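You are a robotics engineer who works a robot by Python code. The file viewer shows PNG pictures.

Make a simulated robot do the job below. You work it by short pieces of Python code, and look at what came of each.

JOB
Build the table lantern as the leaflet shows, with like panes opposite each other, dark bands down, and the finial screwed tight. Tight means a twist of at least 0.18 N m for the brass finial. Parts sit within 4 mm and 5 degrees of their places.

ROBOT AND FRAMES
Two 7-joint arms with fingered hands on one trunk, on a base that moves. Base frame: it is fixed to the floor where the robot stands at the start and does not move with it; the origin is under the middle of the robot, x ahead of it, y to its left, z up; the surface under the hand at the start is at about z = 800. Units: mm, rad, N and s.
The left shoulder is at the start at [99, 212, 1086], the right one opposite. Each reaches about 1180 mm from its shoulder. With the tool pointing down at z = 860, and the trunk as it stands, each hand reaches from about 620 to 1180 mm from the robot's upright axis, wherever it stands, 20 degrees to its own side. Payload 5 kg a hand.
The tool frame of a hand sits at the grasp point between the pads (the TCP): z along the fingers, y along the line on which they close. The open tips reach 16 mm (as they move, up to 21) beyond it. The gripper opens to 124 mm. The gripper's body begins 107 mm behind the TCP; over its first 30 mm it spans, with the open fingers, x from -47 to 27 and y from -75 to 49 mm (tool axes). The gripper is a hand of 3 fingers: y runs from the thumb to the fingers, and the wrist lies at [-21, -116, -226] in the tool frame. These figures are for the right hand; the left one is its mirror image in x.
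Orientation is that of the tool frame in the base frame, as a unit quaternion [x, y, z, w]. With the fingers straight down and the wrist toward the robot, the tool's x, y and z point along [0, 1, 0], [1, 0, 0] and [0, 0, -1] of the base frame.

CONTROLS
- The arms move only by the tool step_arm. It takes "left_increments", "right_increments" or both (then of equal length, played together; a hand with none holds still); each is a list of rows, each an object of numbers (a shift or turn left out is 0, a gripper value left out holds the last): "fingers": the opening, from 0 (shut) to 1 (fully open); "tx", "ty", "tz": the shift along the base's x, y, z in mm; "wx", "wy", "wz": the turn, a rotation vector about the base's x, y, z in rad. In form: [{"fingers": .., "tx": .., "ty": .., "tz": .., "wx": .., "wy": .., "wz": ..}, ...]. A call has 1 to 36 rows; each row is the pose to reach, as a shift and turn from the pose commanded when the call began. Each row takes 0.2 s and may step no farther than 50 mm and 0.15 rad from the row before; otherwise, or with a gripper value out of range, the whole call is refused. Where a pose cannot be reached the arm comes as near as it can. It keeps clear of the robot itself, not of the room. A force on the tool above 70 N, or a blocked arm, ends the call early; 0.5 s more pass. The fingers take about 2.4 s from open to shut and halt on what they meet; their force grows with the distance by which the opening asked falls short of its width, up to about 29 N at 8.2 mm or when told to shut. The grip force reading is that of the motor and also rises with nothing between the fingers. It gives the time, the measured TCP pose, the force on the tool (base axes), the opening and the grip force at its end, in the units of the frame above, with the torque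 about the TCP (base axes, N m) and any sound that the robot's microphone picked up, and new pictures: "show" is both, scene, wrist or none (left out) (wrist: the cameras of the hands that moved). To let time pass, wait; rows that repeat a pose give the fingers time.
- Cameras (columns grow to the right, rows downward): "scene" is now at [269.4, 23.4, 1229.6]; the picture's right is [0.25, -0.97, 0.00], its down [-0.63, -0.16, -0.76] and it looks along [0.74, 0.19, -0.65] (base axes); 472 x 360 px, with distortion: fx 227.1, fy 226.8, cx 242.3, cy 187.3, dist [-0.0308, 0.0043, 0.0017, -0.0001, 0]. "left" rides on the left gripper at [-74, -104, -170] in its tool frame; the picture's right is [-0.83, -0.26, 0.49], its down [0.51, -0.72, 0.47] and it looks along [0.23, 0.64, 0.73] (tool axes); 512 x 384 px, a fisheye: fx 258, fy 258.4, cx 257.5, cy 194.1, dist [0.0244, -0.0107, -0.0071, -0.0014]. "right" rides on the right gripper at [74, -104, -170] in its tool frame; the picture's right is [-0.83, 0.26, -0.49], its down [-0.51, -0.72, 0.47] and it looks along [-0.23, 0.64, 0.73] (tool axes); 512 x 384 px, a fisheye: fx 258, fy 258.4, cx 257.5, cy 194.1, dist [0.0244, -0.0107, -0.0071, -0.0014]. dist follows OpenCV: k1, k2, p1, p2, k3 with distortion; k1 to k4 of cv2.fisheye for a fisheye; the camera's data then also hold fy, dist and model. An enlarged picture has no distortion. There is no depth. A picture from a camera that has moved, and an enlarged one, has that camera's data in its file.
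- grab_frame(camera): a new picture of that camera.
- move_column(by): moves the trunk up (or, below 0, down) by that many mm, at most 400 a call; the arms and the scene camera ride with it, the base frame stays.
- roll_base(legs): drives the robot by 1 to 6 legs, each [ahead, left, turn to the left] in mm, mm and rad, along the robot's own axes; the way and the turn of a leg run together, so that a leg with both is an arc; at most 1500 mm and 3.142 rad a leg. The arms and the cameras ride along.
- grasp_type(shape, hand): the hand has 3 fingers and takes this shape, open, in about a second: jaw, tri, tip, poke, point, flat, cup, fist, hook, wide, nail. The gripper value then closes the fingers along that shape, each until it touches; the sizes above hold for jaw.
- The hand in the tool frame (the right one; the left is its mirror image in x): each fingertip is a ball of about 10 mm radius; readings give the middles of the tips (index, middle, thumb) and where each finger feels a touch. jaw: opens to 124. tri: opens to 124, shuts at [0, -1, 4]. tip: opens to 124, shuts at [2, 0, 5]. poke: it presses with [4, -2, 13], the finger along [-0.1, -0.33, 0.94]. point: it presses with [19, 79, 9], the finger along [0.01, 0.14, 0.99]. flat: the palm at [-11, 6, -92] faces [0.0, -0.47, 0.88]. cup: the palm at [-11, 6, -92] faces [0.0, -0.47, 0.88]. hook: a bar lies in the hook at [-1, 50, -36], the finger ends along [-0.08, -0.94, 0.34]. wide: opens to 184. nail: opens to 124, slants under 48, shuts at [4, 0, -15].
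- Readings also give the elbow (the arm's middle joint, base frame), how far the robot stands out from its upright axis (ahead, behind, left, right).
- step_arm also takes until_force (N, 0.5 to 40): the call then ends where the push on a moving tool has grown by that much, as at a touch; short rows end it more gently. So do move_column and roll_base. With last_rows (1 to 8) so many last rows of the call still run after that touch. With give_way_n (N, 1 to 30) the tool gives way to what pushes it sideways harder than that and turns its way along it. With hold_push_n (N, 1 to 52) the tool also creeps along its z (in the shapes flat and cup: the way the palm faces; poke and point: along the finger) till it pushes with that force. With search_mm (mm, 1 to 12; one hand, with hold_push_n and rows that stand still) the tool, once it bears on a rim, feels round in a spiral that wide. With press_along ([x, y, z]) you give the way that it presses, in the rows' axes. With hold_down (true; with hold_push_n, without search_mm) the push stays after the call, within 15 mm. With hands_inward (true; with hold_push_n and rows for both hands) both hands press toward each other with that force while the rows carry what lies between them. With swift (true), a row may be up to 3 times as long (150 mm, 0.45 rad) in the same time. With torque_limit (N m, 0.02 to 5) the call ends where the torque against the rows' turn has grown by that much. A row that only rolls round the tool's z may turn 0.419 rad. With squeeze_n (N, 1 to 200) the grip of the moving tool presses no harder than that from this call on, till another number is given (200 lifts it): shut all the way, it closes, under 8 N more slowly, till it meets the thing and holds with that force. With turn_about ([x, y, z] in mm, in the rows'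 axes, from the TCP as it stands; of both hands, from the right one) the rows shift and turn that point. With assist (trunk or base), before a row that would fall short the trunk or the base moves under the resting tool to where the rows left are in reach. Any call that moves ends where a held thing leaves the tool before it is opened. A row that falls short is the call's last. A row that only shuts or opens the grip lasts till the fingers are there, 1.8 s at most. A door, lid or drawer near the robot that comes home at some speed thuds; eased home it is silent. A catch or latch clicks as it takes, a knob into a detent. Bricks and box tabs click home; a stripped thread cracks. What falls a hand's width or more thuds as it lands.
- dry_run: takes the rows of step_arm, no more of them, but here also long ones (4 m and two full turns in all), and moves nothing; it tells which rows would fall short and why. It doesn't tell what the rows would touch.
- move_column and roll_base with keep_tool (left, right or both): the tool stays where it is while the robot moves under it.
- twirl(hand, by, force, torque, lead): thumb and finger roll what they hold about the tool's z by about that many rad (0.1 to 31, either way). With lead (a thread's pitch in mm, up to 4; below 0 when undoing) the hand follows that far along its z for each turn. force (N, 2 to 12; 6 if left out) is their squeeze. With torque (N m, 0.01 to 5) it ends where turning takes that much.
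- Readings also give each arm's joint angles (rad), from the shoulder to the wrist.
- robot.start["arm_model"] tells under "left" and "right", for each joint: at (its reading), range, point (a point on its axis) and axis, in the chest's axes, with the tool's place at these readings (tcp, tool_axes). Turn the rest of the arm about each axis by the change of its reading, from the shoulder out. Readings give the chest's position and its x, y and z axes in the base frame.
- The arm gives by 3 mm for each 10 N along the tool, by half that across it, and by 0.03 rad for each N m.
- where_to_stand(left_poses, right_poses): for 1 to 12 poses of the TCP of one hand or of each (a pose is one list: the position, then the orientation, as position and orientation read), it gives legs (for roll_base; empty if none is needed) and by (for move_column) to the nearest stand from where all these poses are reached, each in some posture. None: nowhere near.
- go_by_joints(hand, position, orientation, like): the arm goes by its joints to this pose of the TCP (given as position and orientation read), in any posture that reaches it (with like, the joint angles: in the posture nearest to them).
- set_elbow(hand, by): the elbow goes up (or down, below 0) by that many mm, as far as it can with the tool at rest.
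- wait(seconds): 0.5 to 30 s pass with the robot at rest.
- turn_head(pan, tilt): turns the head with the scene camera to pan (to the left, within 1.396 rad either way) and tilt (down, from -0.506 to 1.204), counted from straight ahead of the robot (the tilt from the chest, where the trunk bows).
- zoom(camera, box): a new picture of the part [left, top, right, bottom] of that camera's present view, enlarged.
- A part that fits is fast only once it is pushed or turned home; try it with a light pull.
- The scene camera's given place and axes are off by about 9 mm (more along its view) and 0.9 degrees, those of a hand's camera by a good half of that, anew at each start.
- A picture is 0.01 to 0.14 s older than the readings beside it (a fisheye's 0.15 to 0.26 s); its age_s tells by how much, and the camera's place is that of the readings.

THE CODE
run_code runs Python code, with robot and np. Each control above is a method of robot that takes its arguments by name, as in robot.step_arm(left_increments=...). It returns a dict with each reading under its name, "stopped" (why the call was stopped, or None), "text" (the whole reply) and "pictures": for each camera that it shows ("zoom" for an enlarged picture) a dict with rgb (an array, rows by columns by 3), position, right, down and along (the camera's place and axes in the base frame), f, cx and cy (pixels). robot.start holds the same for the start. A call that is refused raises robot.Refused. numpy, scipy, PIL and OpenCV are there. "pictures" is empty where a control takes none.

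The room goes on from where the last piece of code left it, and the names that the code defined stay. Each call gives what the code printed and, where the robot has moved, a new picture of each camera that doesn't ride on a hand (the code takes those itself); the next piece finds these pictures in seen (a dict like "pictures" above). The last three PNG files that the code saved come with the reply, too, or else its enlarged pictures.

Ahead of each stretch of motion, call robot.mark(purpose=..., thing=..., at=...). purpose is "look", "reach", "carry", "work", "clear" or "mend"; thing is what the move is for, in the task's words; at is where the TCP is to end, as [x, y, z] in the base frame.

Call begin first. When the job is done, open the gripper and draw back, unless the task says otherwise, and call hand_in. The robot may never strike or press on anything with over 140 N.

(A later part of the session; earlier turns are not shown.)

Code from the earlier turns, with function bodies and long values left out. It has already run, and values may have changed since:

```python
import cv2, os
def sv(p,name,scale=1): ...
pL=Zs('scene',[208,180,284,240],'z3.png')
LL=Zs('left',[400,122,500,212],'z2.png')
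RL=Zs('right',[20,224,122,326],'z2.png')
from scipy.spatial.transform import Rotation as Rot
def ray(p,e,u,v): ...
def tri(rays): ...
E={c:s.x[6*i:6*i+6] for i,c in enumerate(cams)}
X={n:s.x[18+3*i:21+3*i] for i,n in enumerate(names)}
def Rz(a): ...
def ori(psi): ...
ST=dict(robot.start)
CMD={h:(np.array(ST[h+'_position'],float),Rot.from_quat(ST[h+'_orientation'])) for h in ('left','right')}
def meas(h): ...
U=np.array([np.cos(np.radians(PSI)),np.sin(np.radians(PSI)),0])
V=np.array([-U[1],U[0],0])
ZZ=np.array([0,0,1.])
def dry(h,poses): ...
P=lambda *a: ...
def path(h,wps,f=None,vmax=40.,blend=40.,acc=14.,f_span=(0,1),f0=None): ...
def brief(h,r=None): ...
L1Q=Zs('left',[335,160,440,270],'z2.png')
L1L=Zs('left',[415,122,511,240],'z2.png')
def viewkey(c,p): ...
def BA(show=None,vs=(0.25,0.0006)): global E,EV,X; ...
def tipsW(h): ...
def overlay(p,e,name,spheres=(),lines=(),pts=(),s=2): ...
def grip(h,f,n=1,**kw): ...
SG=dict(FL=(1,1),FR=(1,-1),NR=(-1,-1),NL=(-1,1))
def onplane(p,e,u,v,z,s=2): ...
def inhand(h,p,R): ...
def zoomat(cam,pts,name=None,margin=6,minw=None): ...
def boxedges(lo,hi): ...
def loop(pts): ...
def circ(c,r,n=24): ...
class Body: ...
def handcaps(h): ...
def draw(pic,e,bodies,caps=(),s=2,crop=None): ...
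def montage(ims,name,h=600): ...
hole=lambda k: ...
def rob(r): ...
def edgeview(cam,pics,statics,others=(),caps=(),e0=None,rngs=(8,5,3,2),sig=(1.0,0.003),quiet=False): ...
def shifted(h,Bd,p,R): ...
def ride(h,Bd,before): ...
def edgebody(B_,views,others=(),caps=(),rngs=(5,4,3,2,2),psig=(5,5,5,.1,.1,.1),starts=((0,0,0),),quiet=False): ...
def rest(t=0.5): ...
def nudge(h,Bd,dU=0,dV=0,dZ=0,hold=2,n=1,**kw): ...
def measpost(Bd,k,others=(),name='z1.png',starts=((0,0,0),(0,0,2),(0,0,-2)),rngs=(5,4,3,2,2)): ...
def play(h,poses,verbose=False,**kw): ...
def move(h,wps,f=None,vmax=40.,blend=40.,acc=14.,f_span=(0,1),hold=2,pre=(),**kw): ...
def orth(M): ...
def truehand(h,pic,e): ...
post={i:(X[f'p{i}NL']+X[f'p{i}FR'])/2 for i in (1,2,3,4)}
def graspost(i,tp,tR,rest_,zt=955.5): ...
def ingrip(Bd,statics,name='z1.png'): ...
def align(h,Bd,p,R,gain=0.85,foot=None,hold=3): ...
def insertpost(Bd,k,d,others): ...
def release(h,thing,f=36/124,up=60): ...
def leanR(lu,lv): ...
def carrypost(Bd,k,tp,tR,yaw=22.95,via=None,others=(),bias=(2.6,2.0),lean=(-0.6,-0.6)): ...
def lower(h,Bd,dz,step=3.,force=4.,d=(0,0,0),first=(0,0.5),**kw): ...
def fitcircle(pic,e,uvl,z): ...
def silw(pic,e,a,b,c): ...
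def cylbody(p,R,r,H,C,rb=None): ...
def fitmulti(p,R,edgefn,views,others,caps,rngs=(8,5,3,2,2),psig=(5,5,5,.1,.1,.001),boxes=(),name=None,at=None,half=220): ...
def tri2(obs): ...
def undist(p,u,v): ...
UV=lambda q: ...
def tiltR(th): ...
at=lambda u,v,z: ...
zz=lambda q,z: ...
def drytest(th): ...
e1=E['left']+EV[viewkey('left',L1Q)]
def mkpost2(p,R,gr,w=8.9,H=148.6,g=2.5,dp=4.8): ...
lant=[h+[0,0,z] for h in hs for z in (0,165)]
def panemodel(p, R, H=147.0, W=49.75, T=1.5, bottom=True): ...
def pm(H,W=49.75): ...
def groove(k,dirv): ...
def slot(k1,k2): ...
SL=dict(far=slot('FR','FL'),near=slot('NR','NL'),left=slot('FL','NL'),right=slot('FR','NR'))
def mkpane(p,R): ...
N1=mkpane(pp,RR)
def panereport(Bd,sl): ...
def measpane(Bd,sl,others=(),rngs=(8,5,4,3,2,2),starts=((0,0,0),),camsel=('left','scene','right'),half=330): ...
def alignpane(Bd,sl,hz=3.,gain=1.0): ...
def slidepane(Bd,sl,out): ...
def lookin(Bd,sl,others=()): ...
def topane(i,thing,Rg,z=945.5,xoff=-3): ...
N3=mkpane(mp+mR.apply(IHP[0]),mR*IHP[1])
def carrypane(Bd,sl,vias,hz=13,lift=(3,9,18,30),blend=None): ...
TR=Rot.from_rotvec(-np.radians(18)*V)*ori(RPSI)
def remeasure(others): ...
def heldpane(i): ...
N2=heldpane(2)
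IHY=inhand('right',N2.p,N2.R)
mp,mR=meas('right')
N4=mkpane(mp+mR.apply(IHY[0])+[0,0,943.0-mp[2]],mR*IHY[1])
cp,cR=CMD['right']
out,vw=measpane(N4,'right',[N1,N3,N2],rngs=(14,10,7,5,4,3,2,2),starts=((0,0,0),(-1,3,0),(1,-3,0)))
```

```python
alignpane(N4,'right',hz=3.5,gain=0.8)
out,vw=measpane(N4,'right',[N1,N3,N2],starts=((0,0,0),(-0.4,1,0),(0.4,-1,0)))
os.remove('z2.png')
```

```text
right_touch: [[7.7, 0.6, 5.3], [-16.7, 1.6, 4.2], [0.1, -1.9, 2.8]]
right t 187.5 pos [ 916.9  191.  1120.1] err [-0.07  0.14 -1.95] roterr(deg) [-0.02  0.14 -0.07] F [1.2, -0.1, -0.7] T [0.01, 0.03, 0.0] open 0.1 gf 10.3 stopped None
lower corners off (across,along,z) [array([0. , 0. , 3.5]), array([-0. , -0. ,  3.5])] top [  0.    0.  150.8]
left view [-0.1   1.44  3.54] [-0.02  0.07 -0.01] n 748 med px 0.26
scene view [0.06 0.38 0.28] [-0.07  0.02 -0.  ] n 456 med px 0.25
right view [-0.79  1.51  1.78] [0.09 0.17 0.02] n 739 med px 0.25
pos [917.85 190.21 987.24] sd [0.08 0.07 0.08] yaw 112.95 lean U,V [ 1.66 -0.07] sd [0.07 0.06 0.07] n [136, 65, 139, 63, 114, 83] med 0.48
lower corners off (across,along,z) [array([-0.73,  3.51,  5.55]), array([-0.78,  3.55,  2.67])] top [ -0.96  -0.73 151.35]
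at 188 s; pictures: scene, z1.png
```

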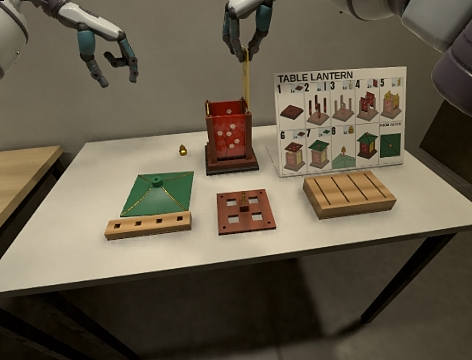

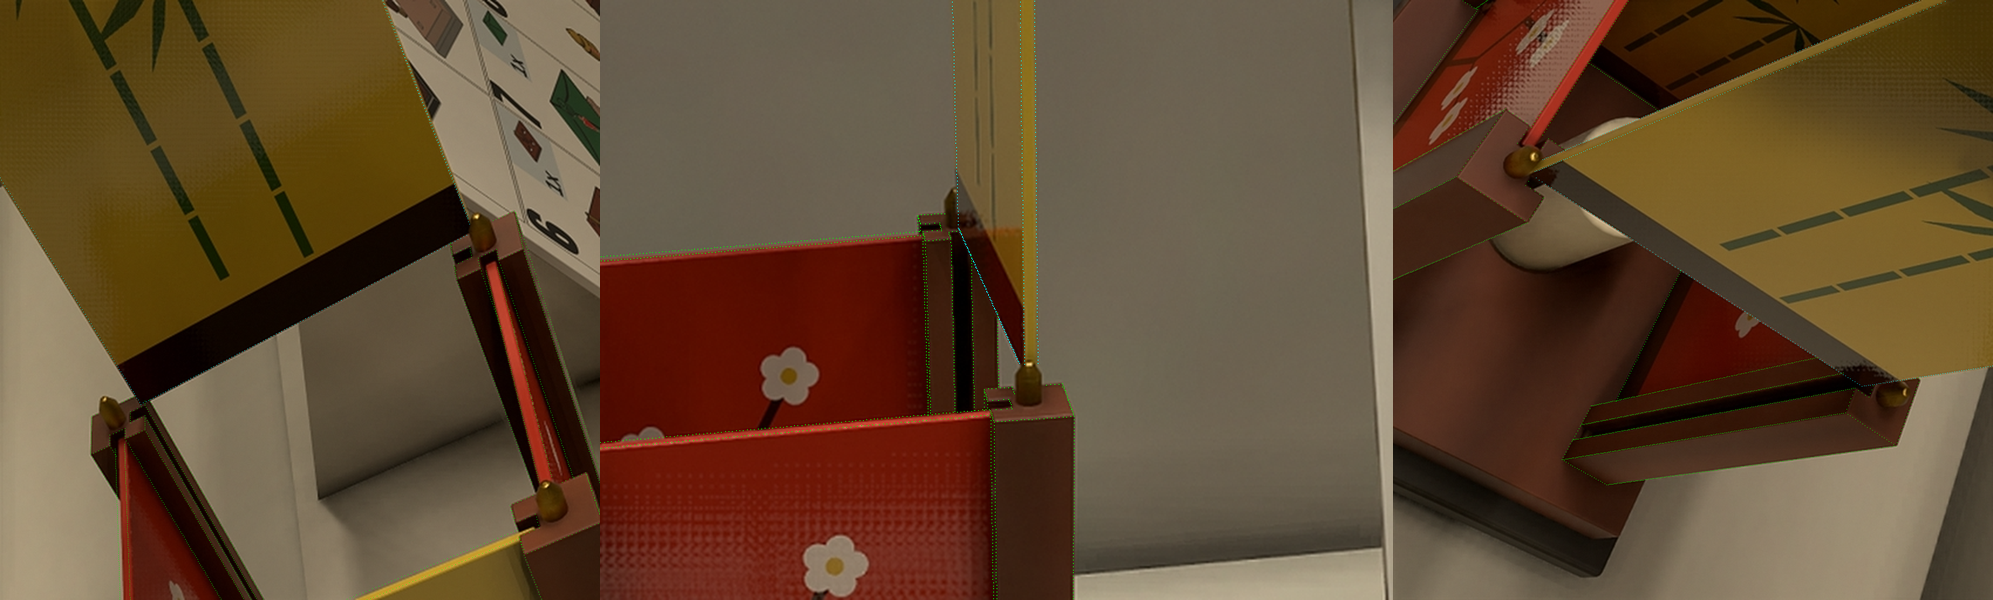

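```python
robot.mark(purpose='mend',thing='yellow pane',at=(CMD['right'][0]+[0,0,1]).tolist())
c,y=SL['right'];tgt=c+[0,0,6.0]
hp,hR=shifted('right',N4,tgt+(N4.p-tgt)*[.15,.15,0],Rz(y));cp,cR=CMD['right']
dR=(hR*cR.inv()).as_rotvec()
play('right',[(cp+(hp-cp)*t,Rot.from_rotvec(dR*t)*cR,None) for t in (0.3,0.65,1,1,1,1)])
N4.p=tgt;N4.R=Rz(y)
out,vw=measpane(N4,'right',[N1,N3,N2],rngs=(12,8,5,4,3,2,2),starts=((0,0,0),(-0.4,1,0),(0.4,-1,0)))
os.remove('z2.png')
```

```text
right_touch: [[8.0, 1.4, 4.1], [-15.3, 1.8, 3.8], [-0.4, -1.4, 3.9]]
right t 188.8 pos [ 915.2  190.5 1124.1] err [-0.67 -0.79  0.24] roterr(deg) [-0.22 -0.13 -0.15] F [0.2, -0.5, -0.1] T [-0.01, 0.02, -0.02] open 0.1 gf 10.4 stopped None
lower corners off (across,along,z) [array([0., 0., 6.]), array([-0., -0.,  6.])] top [  0.    0.  153.3]
left view [-0.17  1.24  3.36] [0.   0.08 0.02] n 764 med px 0.24
scene view [0.05 0.43 0.27] [-0.07  0.01 -0.  ] n 456 med px 0.25
right view [0.39 0.94 1.79] [0.04 0.17 0.  ] n 743 med px 0.25
pos [920.41 191.51 989.97] sd [0.08 0.07 0.08] yaw 112.93 lean U,V [-0.02  0.23] sd [0.07 0.06 0.07] n [137, 65, 136, 63, 115, 84] med 0.47
lower corners off (across,along,z) [array([-0.52,  0.66,  6.82]), array([-0.61,  0.66,  6.86])] top [  0.04   0.72 154.14]
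at 189 s; pictures: scene, z1.png
```

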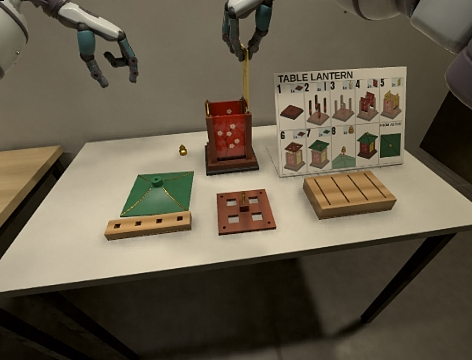

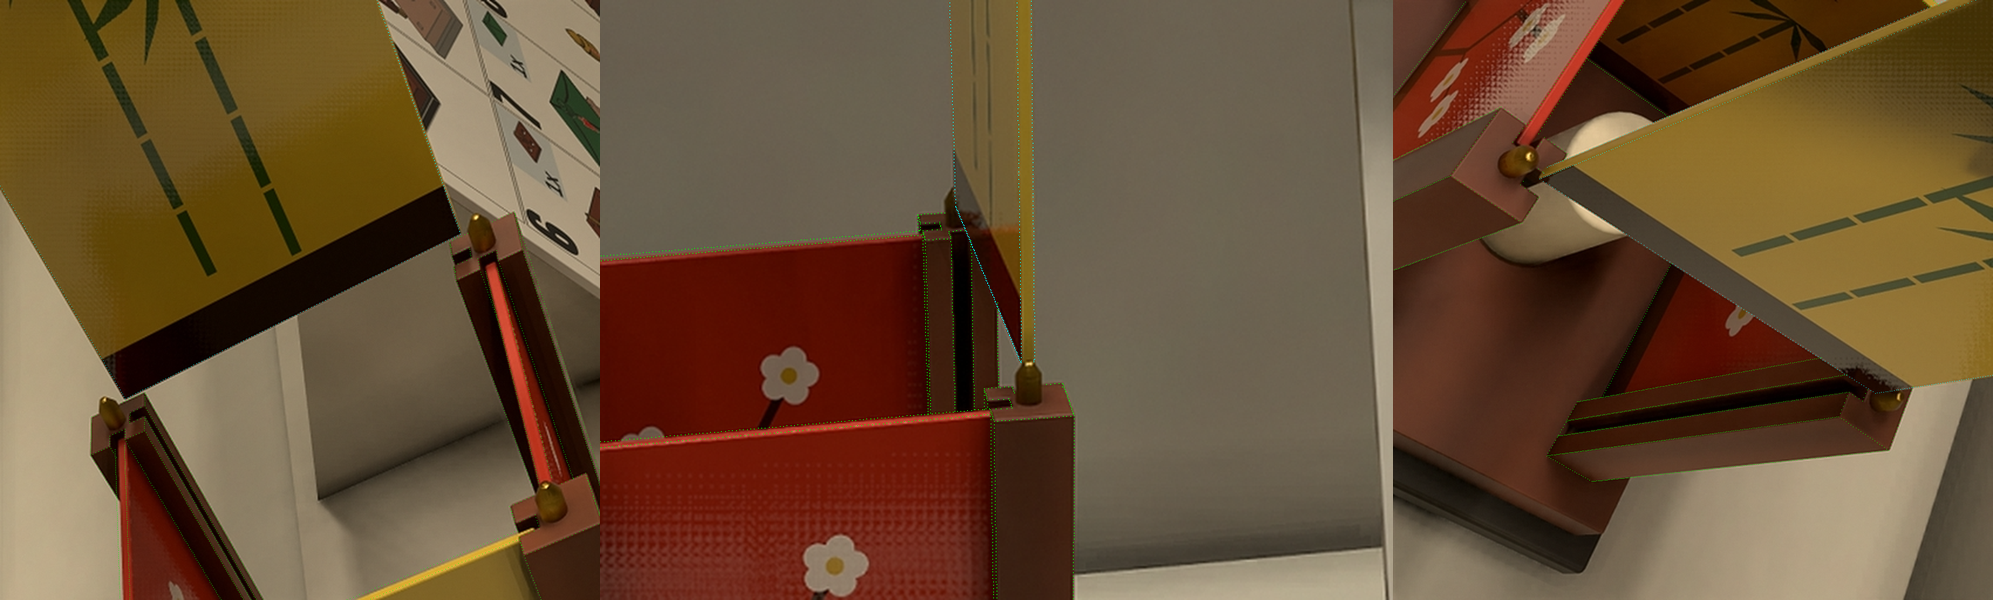

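```python
robot.mark(purpose='carry',thing='yellow pane',at=at(0,-55,968).tolist())
m=np.mean(out,0);d=-Rz(y).apply([m[0],m[1],0])*0.9;cp,cR=CMD['right']
play('right',[(cp+d-ZZ*z,cR,None) for z in (0.3,1.2,2.5,4,5.5,7,8.5,10,12,13,13,13)],until_force=2.5)
N4.p=N4.p+d-ZZ*(cp[2]-CMD['right'][0][2])
out,vw=measpane(N4,'right',[N1,N3,N2],rngs=(12,8,5,4,3,2,2))
os.remove('z2.png')
```

```text
right_touch: [[8.2, 1.2, 3.5], [-16.3, 1.6, 3.9], [0.4, -1.2, 3.6]]
right t 191.4 pos [ 916.7  191.2 1108.2] err [ 0.48 -0.79 -2.66] roterr(deg) [-0.22 -0.13 -0.15] F [0.0, -0.1, -0.4] T [0.02, -0.01, 0.02] open 0.1 gf 9.7 stopped None
lower corners off (across,along,z) [array([-0.01,  0.07, -6.18]), array([-0.1 ,  0.07, -6.14])] top [  0.54   0.12 141.14]
left view [-0.31  1.39  3.84] [0.01 0.11 0.02] n 732 med px 0.26
scene view [0.08 0.38 0.3 ] [-0.07  0.01  0.  ] n 447 med px 0.25
right view [0.76 1.76 2.45] [0.04 0.03 0.05] n 729 med px 0.25
pos [921.87 192.46 975.42] sd [0.08 0.07 0.08] yaw 113.36 lean U,V [0.08 0.07] sd [0.07 0.06 0.08] n [130, 64, 124, 58, 106, 82] med 0.47
lower corners off (across,along,z) [array([-0.59, -1.05, -7.64]), array([ 0.06, -1.05, -7.79])] top [ -0.08  -1.26 139.59]
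at 191 s; pictures: scene, z1.png
```

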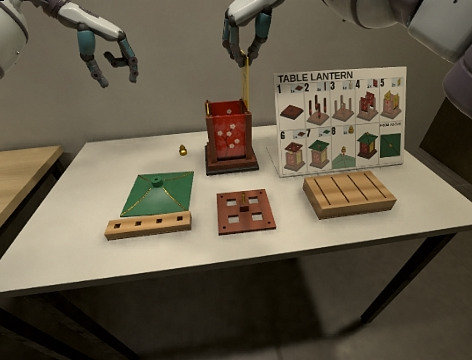

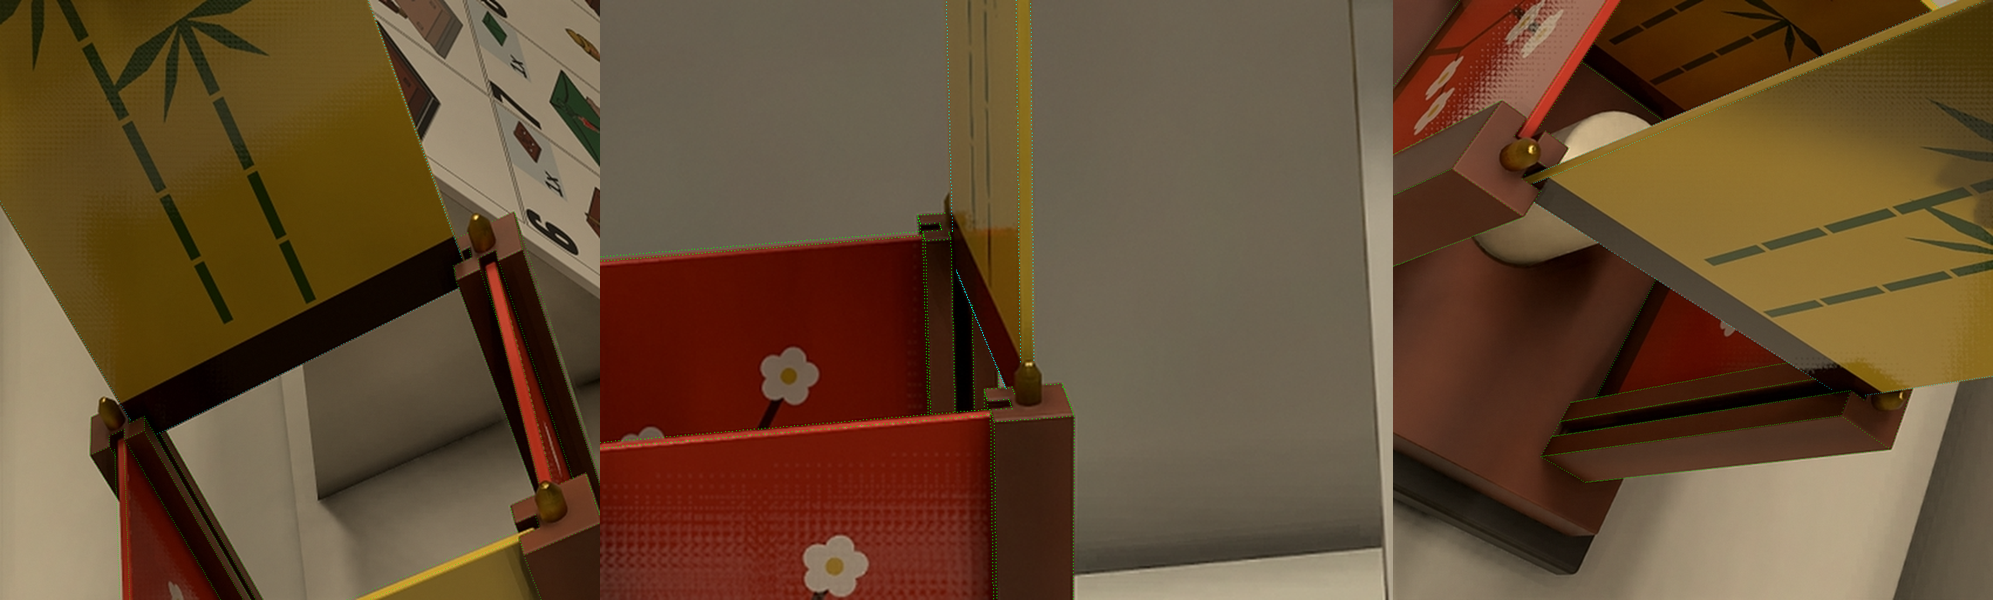

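```python
m=np.mean(out,0);d=-Rz(y).apply([m[0],m[1],0])*0.6;cp,cR=CMD['right'];total=148.7+m[2]+5
play('right',[(cp+d-ZZ*z,cR,None) for z in np.linspace(0,total,31)[1:]],until_force=3.0)
dz=cp[2]-CMD['right'][0][2];print(dz,148.7+m[2]);N4.p=zz(SL['right'][0],834.4);N4.R=Rz(y)
rest(0.5);brief('right')
vw=lookin(N4,'right',[N1,N3,N2])
C_=zoomat('right',lant,'z2.png',margin=6)
```

```text
right_touch: [[8.0, 1.5, 3.7], [-16.6, 2.1, 4.4], [-0.8, -2.1, 4.3]]
right t 198.1 pos [918.  190.8 966.5] err [ 2.42 -1.09 -0.08] roterr(deg) [-0.22 -0.13 -0.15] F [0.5, 0.4, 0.4] T [-0.05, 0.03, -0.01] open 0.1 gf 9.6 stopped stopped in row 30 (right hand): the force on the tool changed by as much as was asked; the commanded pose now lies on the row's line, as far along as the tool got
144.28282864053506 140.98599862448742
right t 198.6 pos [917.9 190.8 966.5] err [ 2.32 -1.09 -0.08] roterr(deg) [-0.22 -0.13 -0.15] F [-0.8, 1.0, -0.3] T [0.0, 0.03, -0.03] open 0.1 gf 10.0 stopped None
left view [0.4  1.32 3.62] [ 0.    0.02 -0.01] n 566 med px 0.28
scene view [-0.04  0.29  0.59] [-0.06  0.01  0.02] n 482 med px 0.27
at 199 s; pictures: scene, z1.png, z2.png
```

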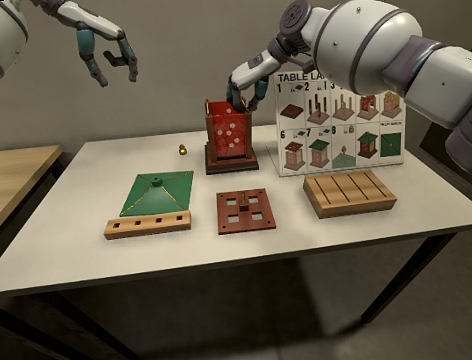

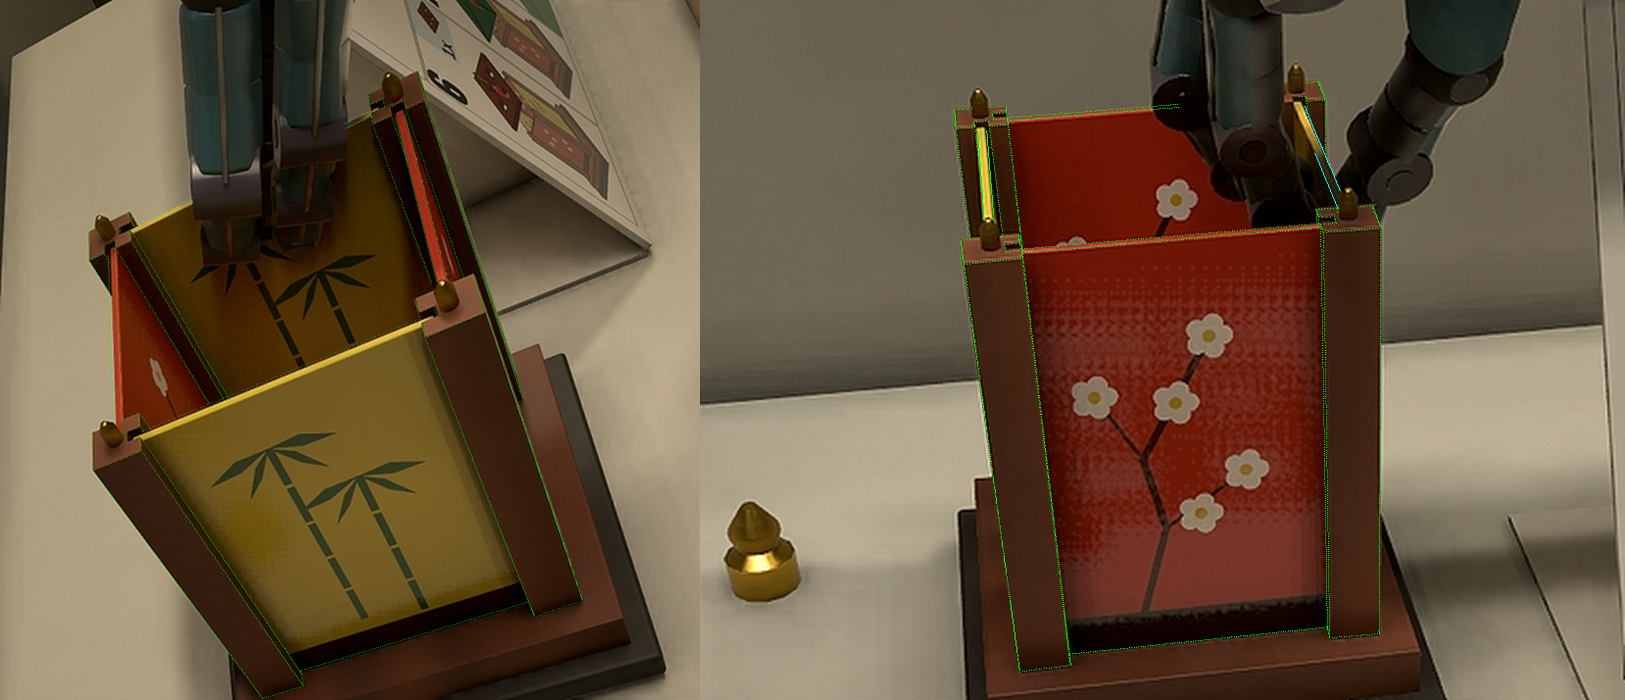

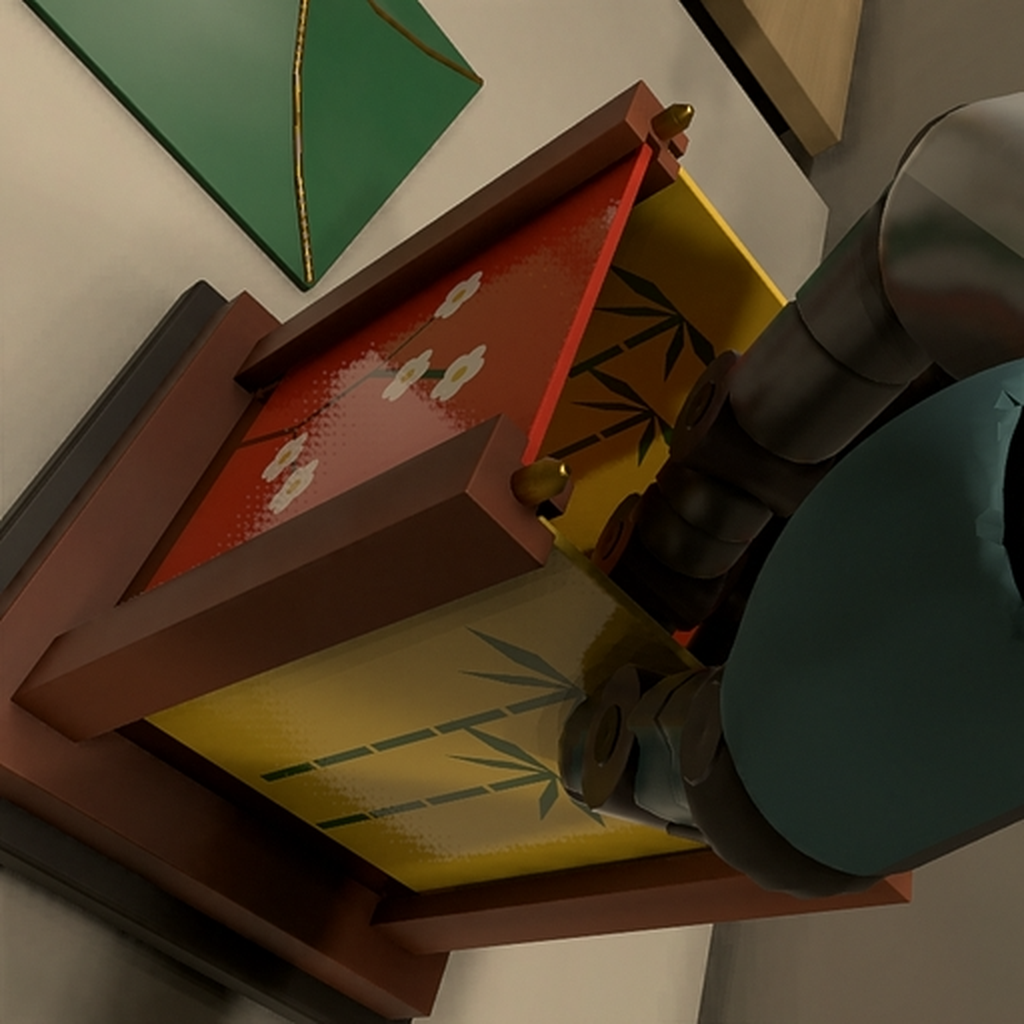

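```python
eS0=E['scene']+EV[viewkey('scene',pL)];eL0=E['left']+EV[viewkey('left',LL)];eL1=E['left']+EV[viewkey('left',L1L)];eR0=E['right']+EV[viewkey('right',RL)]
def tri3(obs): return tri([ray(p,e,(u+.5)/2-.5,(v+.5)/2-.5) for p,e,(u,v) in obs])
tc=np.mean([X[k] for k in('thFL','thFR','thNL','thNR')],0)
d1=X['thFL']+X['thFR']-X['thNL']-X['thNR'];d2=X['thFL']+X['thNL']-X['thFR']-X['thNR']
tyaw=(np.degrees(np.arctan2(d1[1],d1[0]))+np.degrees(np.arctan2(d2[1],d2[0]))-90)/2;print(tc,tyaw,np.linalg.norm(d1)/2,np.linalg.norm(d2)/2)
loc=lambda q:Rz(tyaw).inv().apply(q-tc)
print('block NL',loc(tri3([(pL,eS0,(398,307)),(LL,eL0,(434,541)),(L1L,eL1,(561,499)),(RL,eR0,(572,440))])))
print('block NR',loc(tri3([(pL,eS0,(505,297)),(LL,eL0,(486,488)),(L1L,eL1,(672,447)),(RL,eR0,(668,441))])))
print('block FL',loc(tri3([(pL,eS0,(384,233)),(LL,eL0,(354,512)),(L1L,eL1,(469,438))])))
print('stud',loc(X['stud']),[loc(X[k]) for k in('tFL','tNR','tNLb')])
print('stud r',silw(pL,eS0,(422,210),(461,208),X['stud']))
print('hole r',fitcircle(L1L,eL1,[(477,771),(502,756),(527,775),(503,790)],tc[2]))
print('window',[loc(onplane(L1L,eL1,*uv,tc[2])) for uv in((410,629),(525,575),(634,654),(510,709))])
print('pin r',silw(L1Q,e1,(576,210),(639,205),post[4]))
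```

```text
[671.31 136.86 810.7 ] 21.266448772459782 110.20425375392523 110.00101305782826
block NL [-11.21  11.43  21.88]
block NR [-11.54 -11.51  22.39]
block FL [11.71 11.48 22.07]
stud [-0.37  0.01 56.17] [array([69.76, 69.91, -0.15]), array([-69.78, -70.13,  -0.07]), array([-70.46,  69.71,  -9.02])]
stud r [np.float64(4.170418266976134), np.float64(-4.041093355309627)]
hole r (array([599.91, 168.09, 810.7 ]), np.float64(4.14653205892587))
window [array([-17.56,  43.31,   0.  ]), array([-16.98,  16.91,   0.  ]), array([-42.89,  16.76,   0.  ]), array([-43.38,  43.05,   0.  ])]
pin r [np.float64(3.048790656919103), np.float64(-2.865994207807036)]
at 199 s; pictures: none, as the robot has not moved
```

```python
def mkplate(p,R):
    ed=boxedges((-69.9,-69.9,-9),(69.9,69.9,0))+[e for e in boxedges((-11.6,-11.6,0),(11.6,11.6,22))]
    for a,b in SG.values():
        ed+=circ((55.05*a,55.05*b,0),4.1,12)+loop([(x*a,y*b,0) for x,y in((17,17),(43.1,17),(43.1,43.1),(17,43.1))])
    return Body(ed,[((-69.9,-69.9,-9),(69.9,69.9,0)),((-11.6,-11.6,0),(11.6,11.6,22)),((-3.5,-3.5,22),(3.5,3.5,56))],p,R)
PL=mkplate(tc,Rz(tyaw))
Rg=ori(tyaw);g=tc-Rg.apply([-3.7,-0.7,0]);g[2]=833.5
cp,cR=CMD['right'];dR=(Rg*cR.inv()).as_rotvec();Rt=lambda t:Rot.from_rotvec(dR*t)*cR
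wps=[(cp+[0,0,66],cR),(at(-170,-25,1020),Rt(0.65)),(g+[0,0,90],Rg),(g,Rg)]
ps=path('right',wps,blend=[30,60,45],acc=9,vmax=34,f=44/124,f0=20/124,f_span=(0.3,0.7))
txt=dry('right',[(p,R) for p,R,f in ps]);print(txt.split('\n')[0]);assert 'every row' in txt
robot.mark(purpose='clear',thing='yellow pane',at=(cp+[0,0,66]).tolist())
play('right',[(cp,cR,20/124)])
robot.mark(purpose='reach',thing='top plate',at=g.tolist())
play('right',ps+[ps[-1]]*3);print(ST['right_fingertips'],[loc(t) for t in tipsW('right')])
caps=handcaps('right');pl=[tc+Rz(tyaw).apply([70*a,70*b,0]) for a,b in SG.values()]
C_=zoomat('right',pl,margin=4);B=zoomat('scene',pl,margin=4);A=zoomat('left',pl,margin=4)
eC=edgeview('right',[C_],[PL],[],caps,rngs=(12,8,5,3,2),sig=(2,.004));tp,tR=truehand('right',C_,eC);print('true',tp,'cmd',CMD['right'][0],'block in tool',tR.inv().apply(tc+[0,0,22]-tp))
draw(C_,eC,[PL],caps).save('z1.png');sv(B,'z2.png',2);sv(A,'z3.png',1)
```

```text
every row is in reach
right t 200.2 pos [918.  190.8 966.5] err [ 2.42 -1.09 -0.08] roterr(deg) [-0.22 -0.13 -0.15] F [-0.7, -0.1, -0.5] T [0.0, -0.02, 0.03] open 18.0 gf 0.1 stopped None
right t 205.1 pos [672.6 138.8 832.7] err [ 1.98 -1.76 -0.8 ] roterr(deg) [ 0.06  0.09 -0.08] F [0.3, -0.6, 0.0] T [0.03, 0.01, 0.01] open 41.2 gf 0.0 stopped None
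[[8.9, 31.9, 4.9], [-15.7, 30.9, 5.2], [0.2, -31.8, 3.9]] [array([33.81, 10.2 , 17.07]), array([ 32.78, -14.39,  16.74]), array([-29.9 ,   1.59,  18.13])]
right view [-0.37  0.73  0.67] [ 0.24  0.12 -0.03] n 340 med px 0.26
true [673.27 138.71 832.81] cmd [670.62 140.56 833.5 ] block in tool [-1.01 -2.5   0.1 ]
at 205 s; pictures: scene, z1.png, z2.png, z3.png
```

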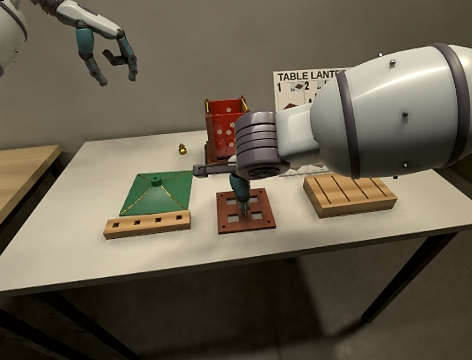

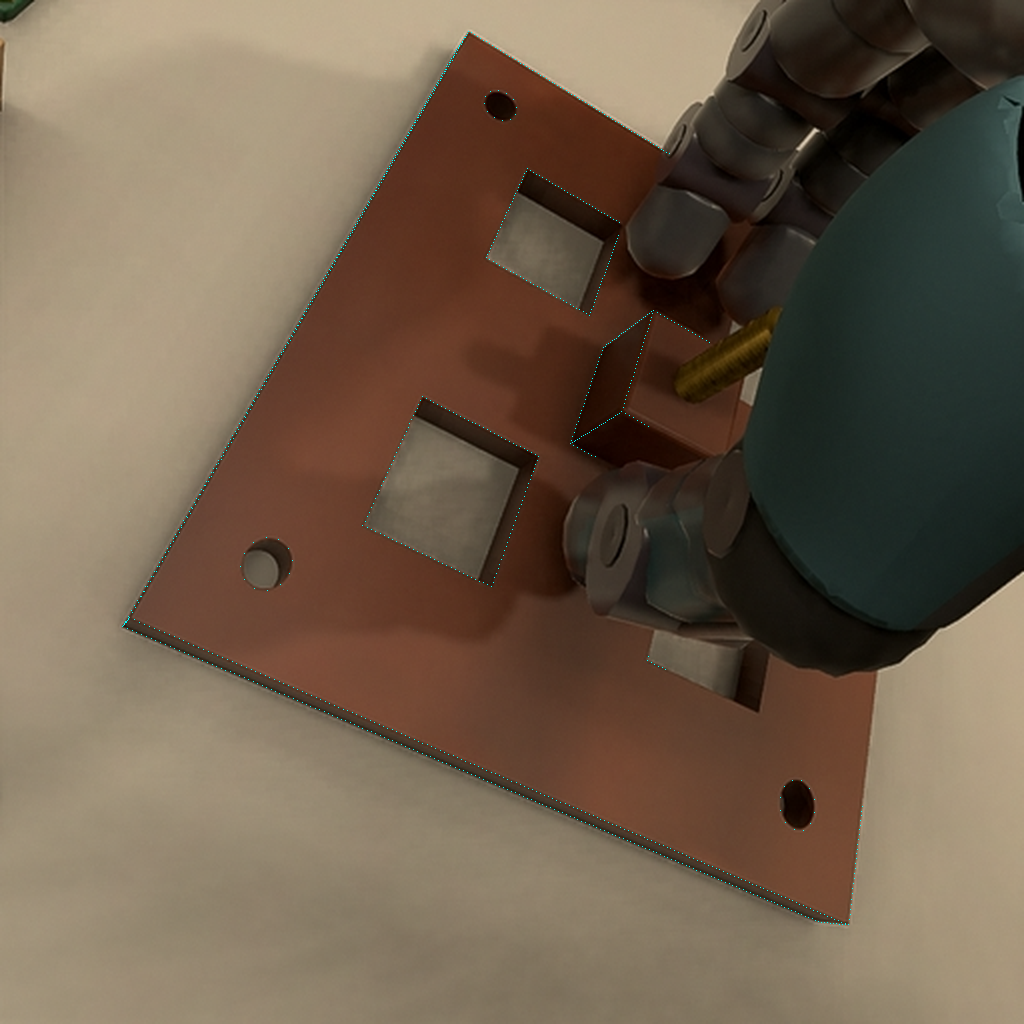

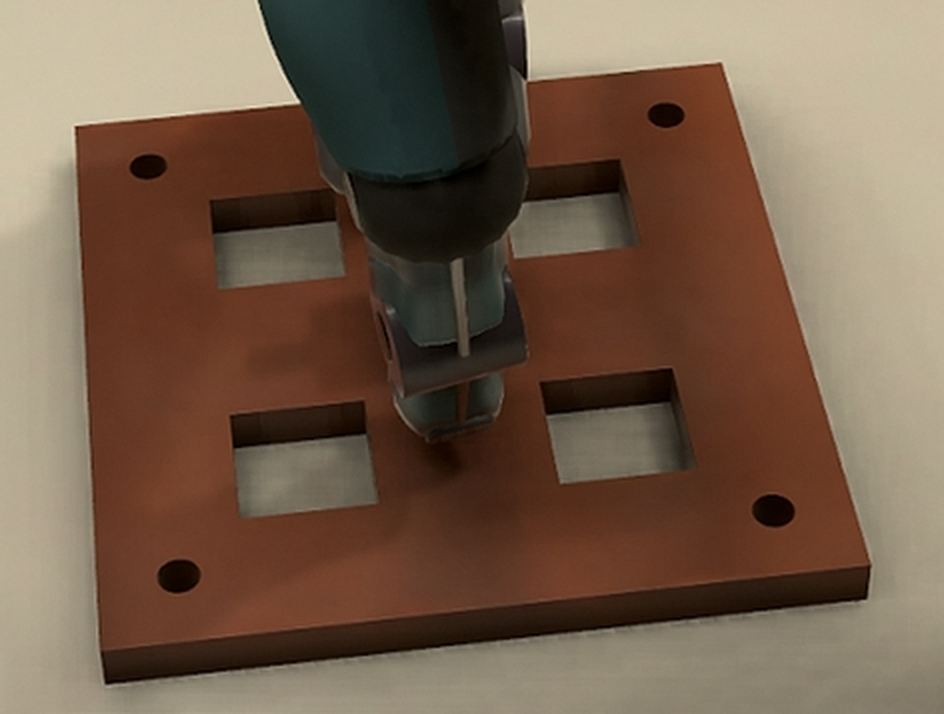

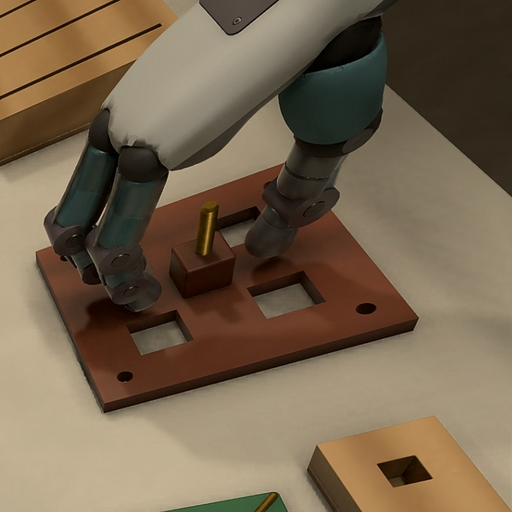

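```python
eB=edgeview('scene',[B],[PL],[],caps,sig=(.5,.001))
C2=zoomat('right',list(tipsW('right')),margin=22)
tw=tipsW('right')
overlay(B,eB,'z2.png',[(tw[2],10.5)],s=2)
overlay(C2,eC,'z1.png',[(tw[0],9.3),(tw[1],9.3),(tw[2],10.5)],lines=[[tc+Rz(tyaw).apply([11.6,v,17]),tc+Rz(tyaw).apply([40,v,17])] for v in (-11.6,0,11.6)],s=2)
```

```text
scene view [-0.16 -0.07  0.24] [ 0.   -0.01  0.02] n 349 med px 0.25
at 205 s; pictures: z2.png, z1.png
```

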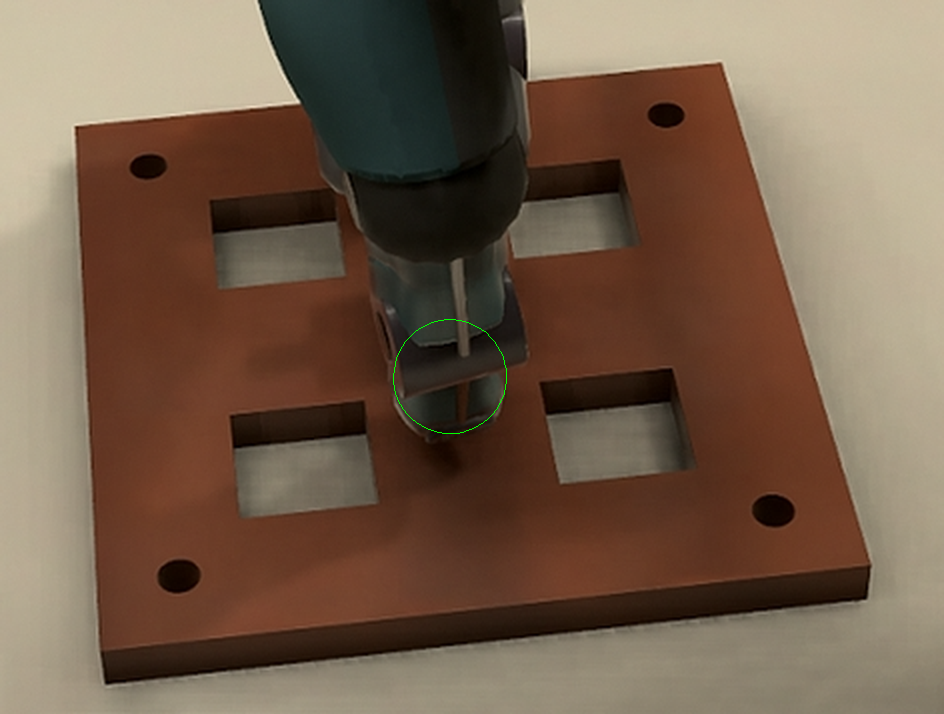

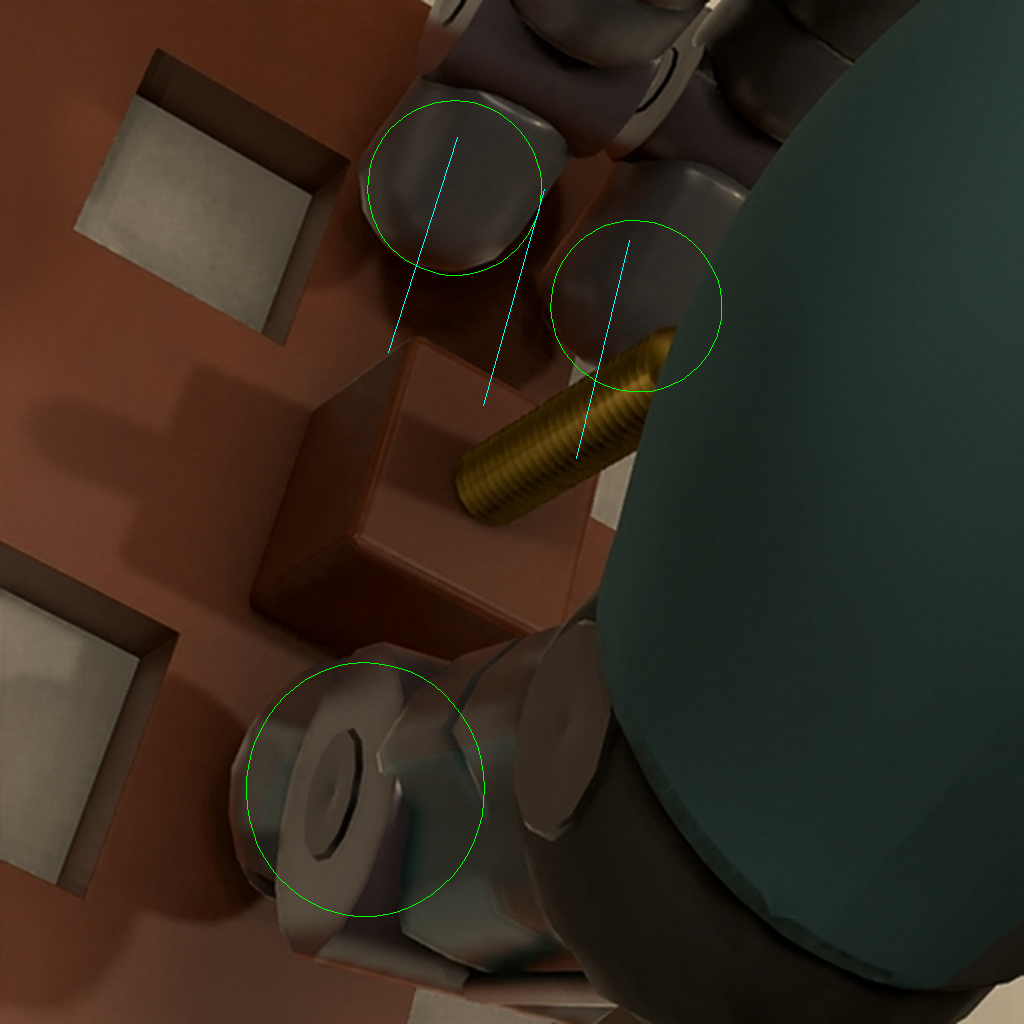

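```python
cp,cR=CMD['right'];g=cp+1.5*V-1.8*U-3*ZZ
play('right',[(cp+(g-cp)*0.6,cR,38/124),(g,cR,33/124)]+[(g,cR,0.0)]*3,squeeze_n=10);print(ST['right_fingertips'],[loc(t) for t in tipsW('right')])
caps=handcaps('right')
C_=zoomat('right',pl,margin=4);C2=zoomat('right',list(tipsW('right')),'z1.png',margin=28)
```

```text
right_touch: [[7.6, 12.2, 6.1], [-16.0, 11.3, 3.5], [-0.9, -12.2, 2.5]]
right t 207.3 pos [668.5 139.4 829.7] err [ 0.12 -1.84 -0.8 ] roterr(deg) [ 0.09 -0.06 -0.08] F [0.0, 0.2, 0.5] T [0.01, -0.02, -0.01] open 22.2 gf 9.7 stopped None
[[8.7, 18.1, 4.6], [-15.6, 20.0, 3.2], [1.6, -21.2, 3.6]] [array([16.42, 12.07, 14.44]), array([ 18.29, -12.24,  15.81]), array([-22.89,   5.02,  15.36])]
at 207 s; pictures: scene, z1.png
```

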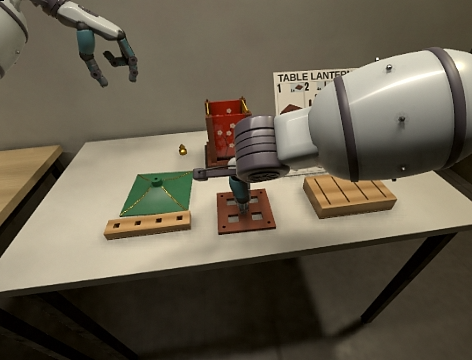

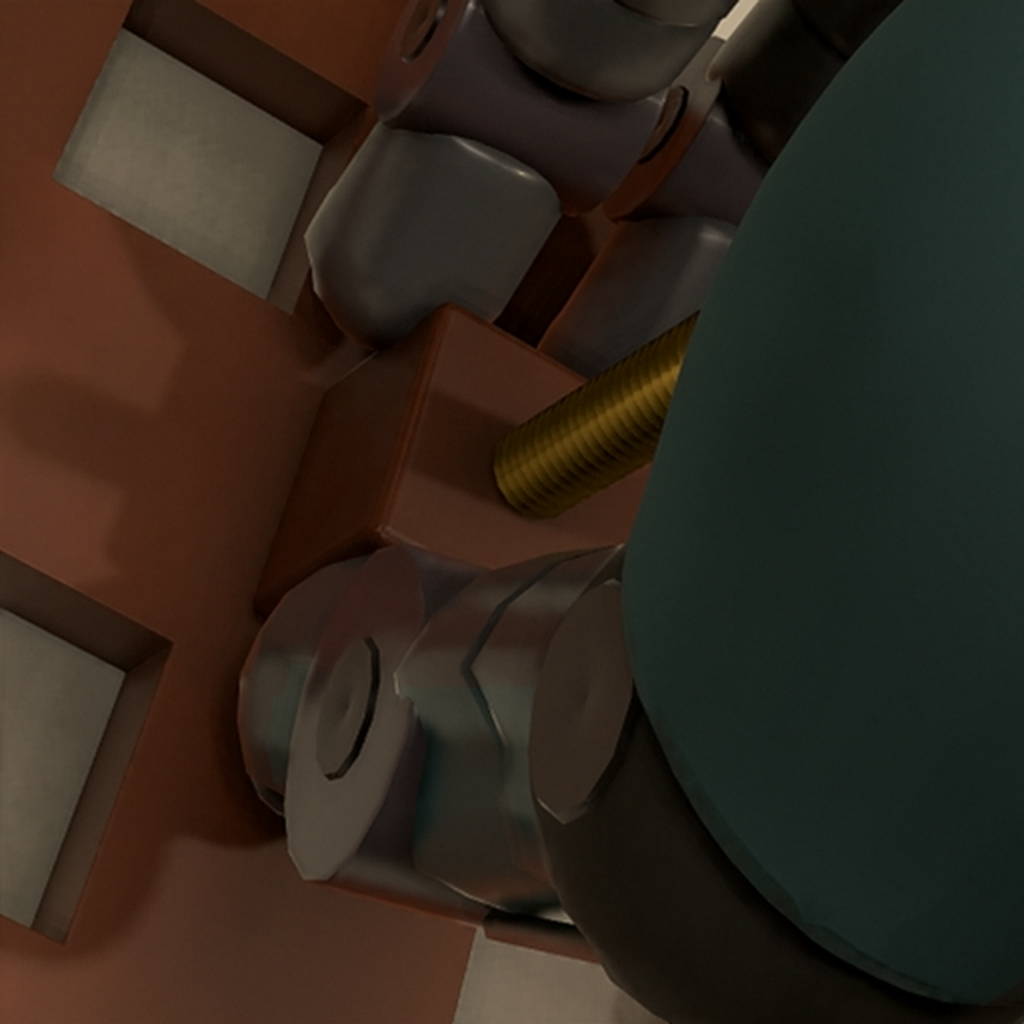

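```python
robot.mark(purpose='carry',thing='top plate',at=at(0,0,1011).tolist())
b4=meas('right');cp,cR=CMD['right']
r=move('right',[(cp+[0,0,45],cR)],vmax=16,acc=5,hold=3);print(ST['right_fingertips'],ST.get('right_mean force'))
ride('right',PL,b4);caps=handcaps('right')
pl=[PL.p+PL.R.apply([70*a,70*b,0]) for a,b in SG.values()]
C_=zoomat('right',pl,margin=4);B=zoomat('scene',pl,margin=4);A=zoomat('left',pl,margin=4)
eA=E['left']+P(-0.2,2.0,2.5,*np.radians([0.02,0.11,0.02]));eC=E['right']+P(0.2,1.2,1.6,*np.radians([0.1,0.1,0.02]))
edgebody(PL,[(A,eA),(B,eB),(C_,eC)],[],caps,rngs=(14,10,7,5,3,2))
montage([draw(p,e,[PL],caps) for p,e in((A,eA),(B,eB),(C_,eC))],'z1.png',560)
```

```text
right_touch: [[7.9, 11.2, 4.9], [-16.0, 12.3, 3.7], [-0.1, -12.0, 3.5]]
right t 209.2 pos [669.3 141.7 877.7] err [0.92 0.46 2.2 ] roterr(deg) [ 0.06  0.09 -0.08] F [-0.1, 0.0, -0.6] T [0.02, -0.02, 0.01] open 21.7 gf 10.1 stopped None
[[8.7, 18.1, 4.6], [-16.6, 19.6, 4.7], [1.6, -21.2, 3.6]] [0.14, -0.08, -1.49]
pos [669.67 137.39 857.26] sd [0.05 0.05 0.07] yaw 20.98 lean U,V [1.14 0.53] sd [0.09 0.08 0.05] n [359, 333, 158] med 0.49
at 209 s; pictures: scene, z1.png
```

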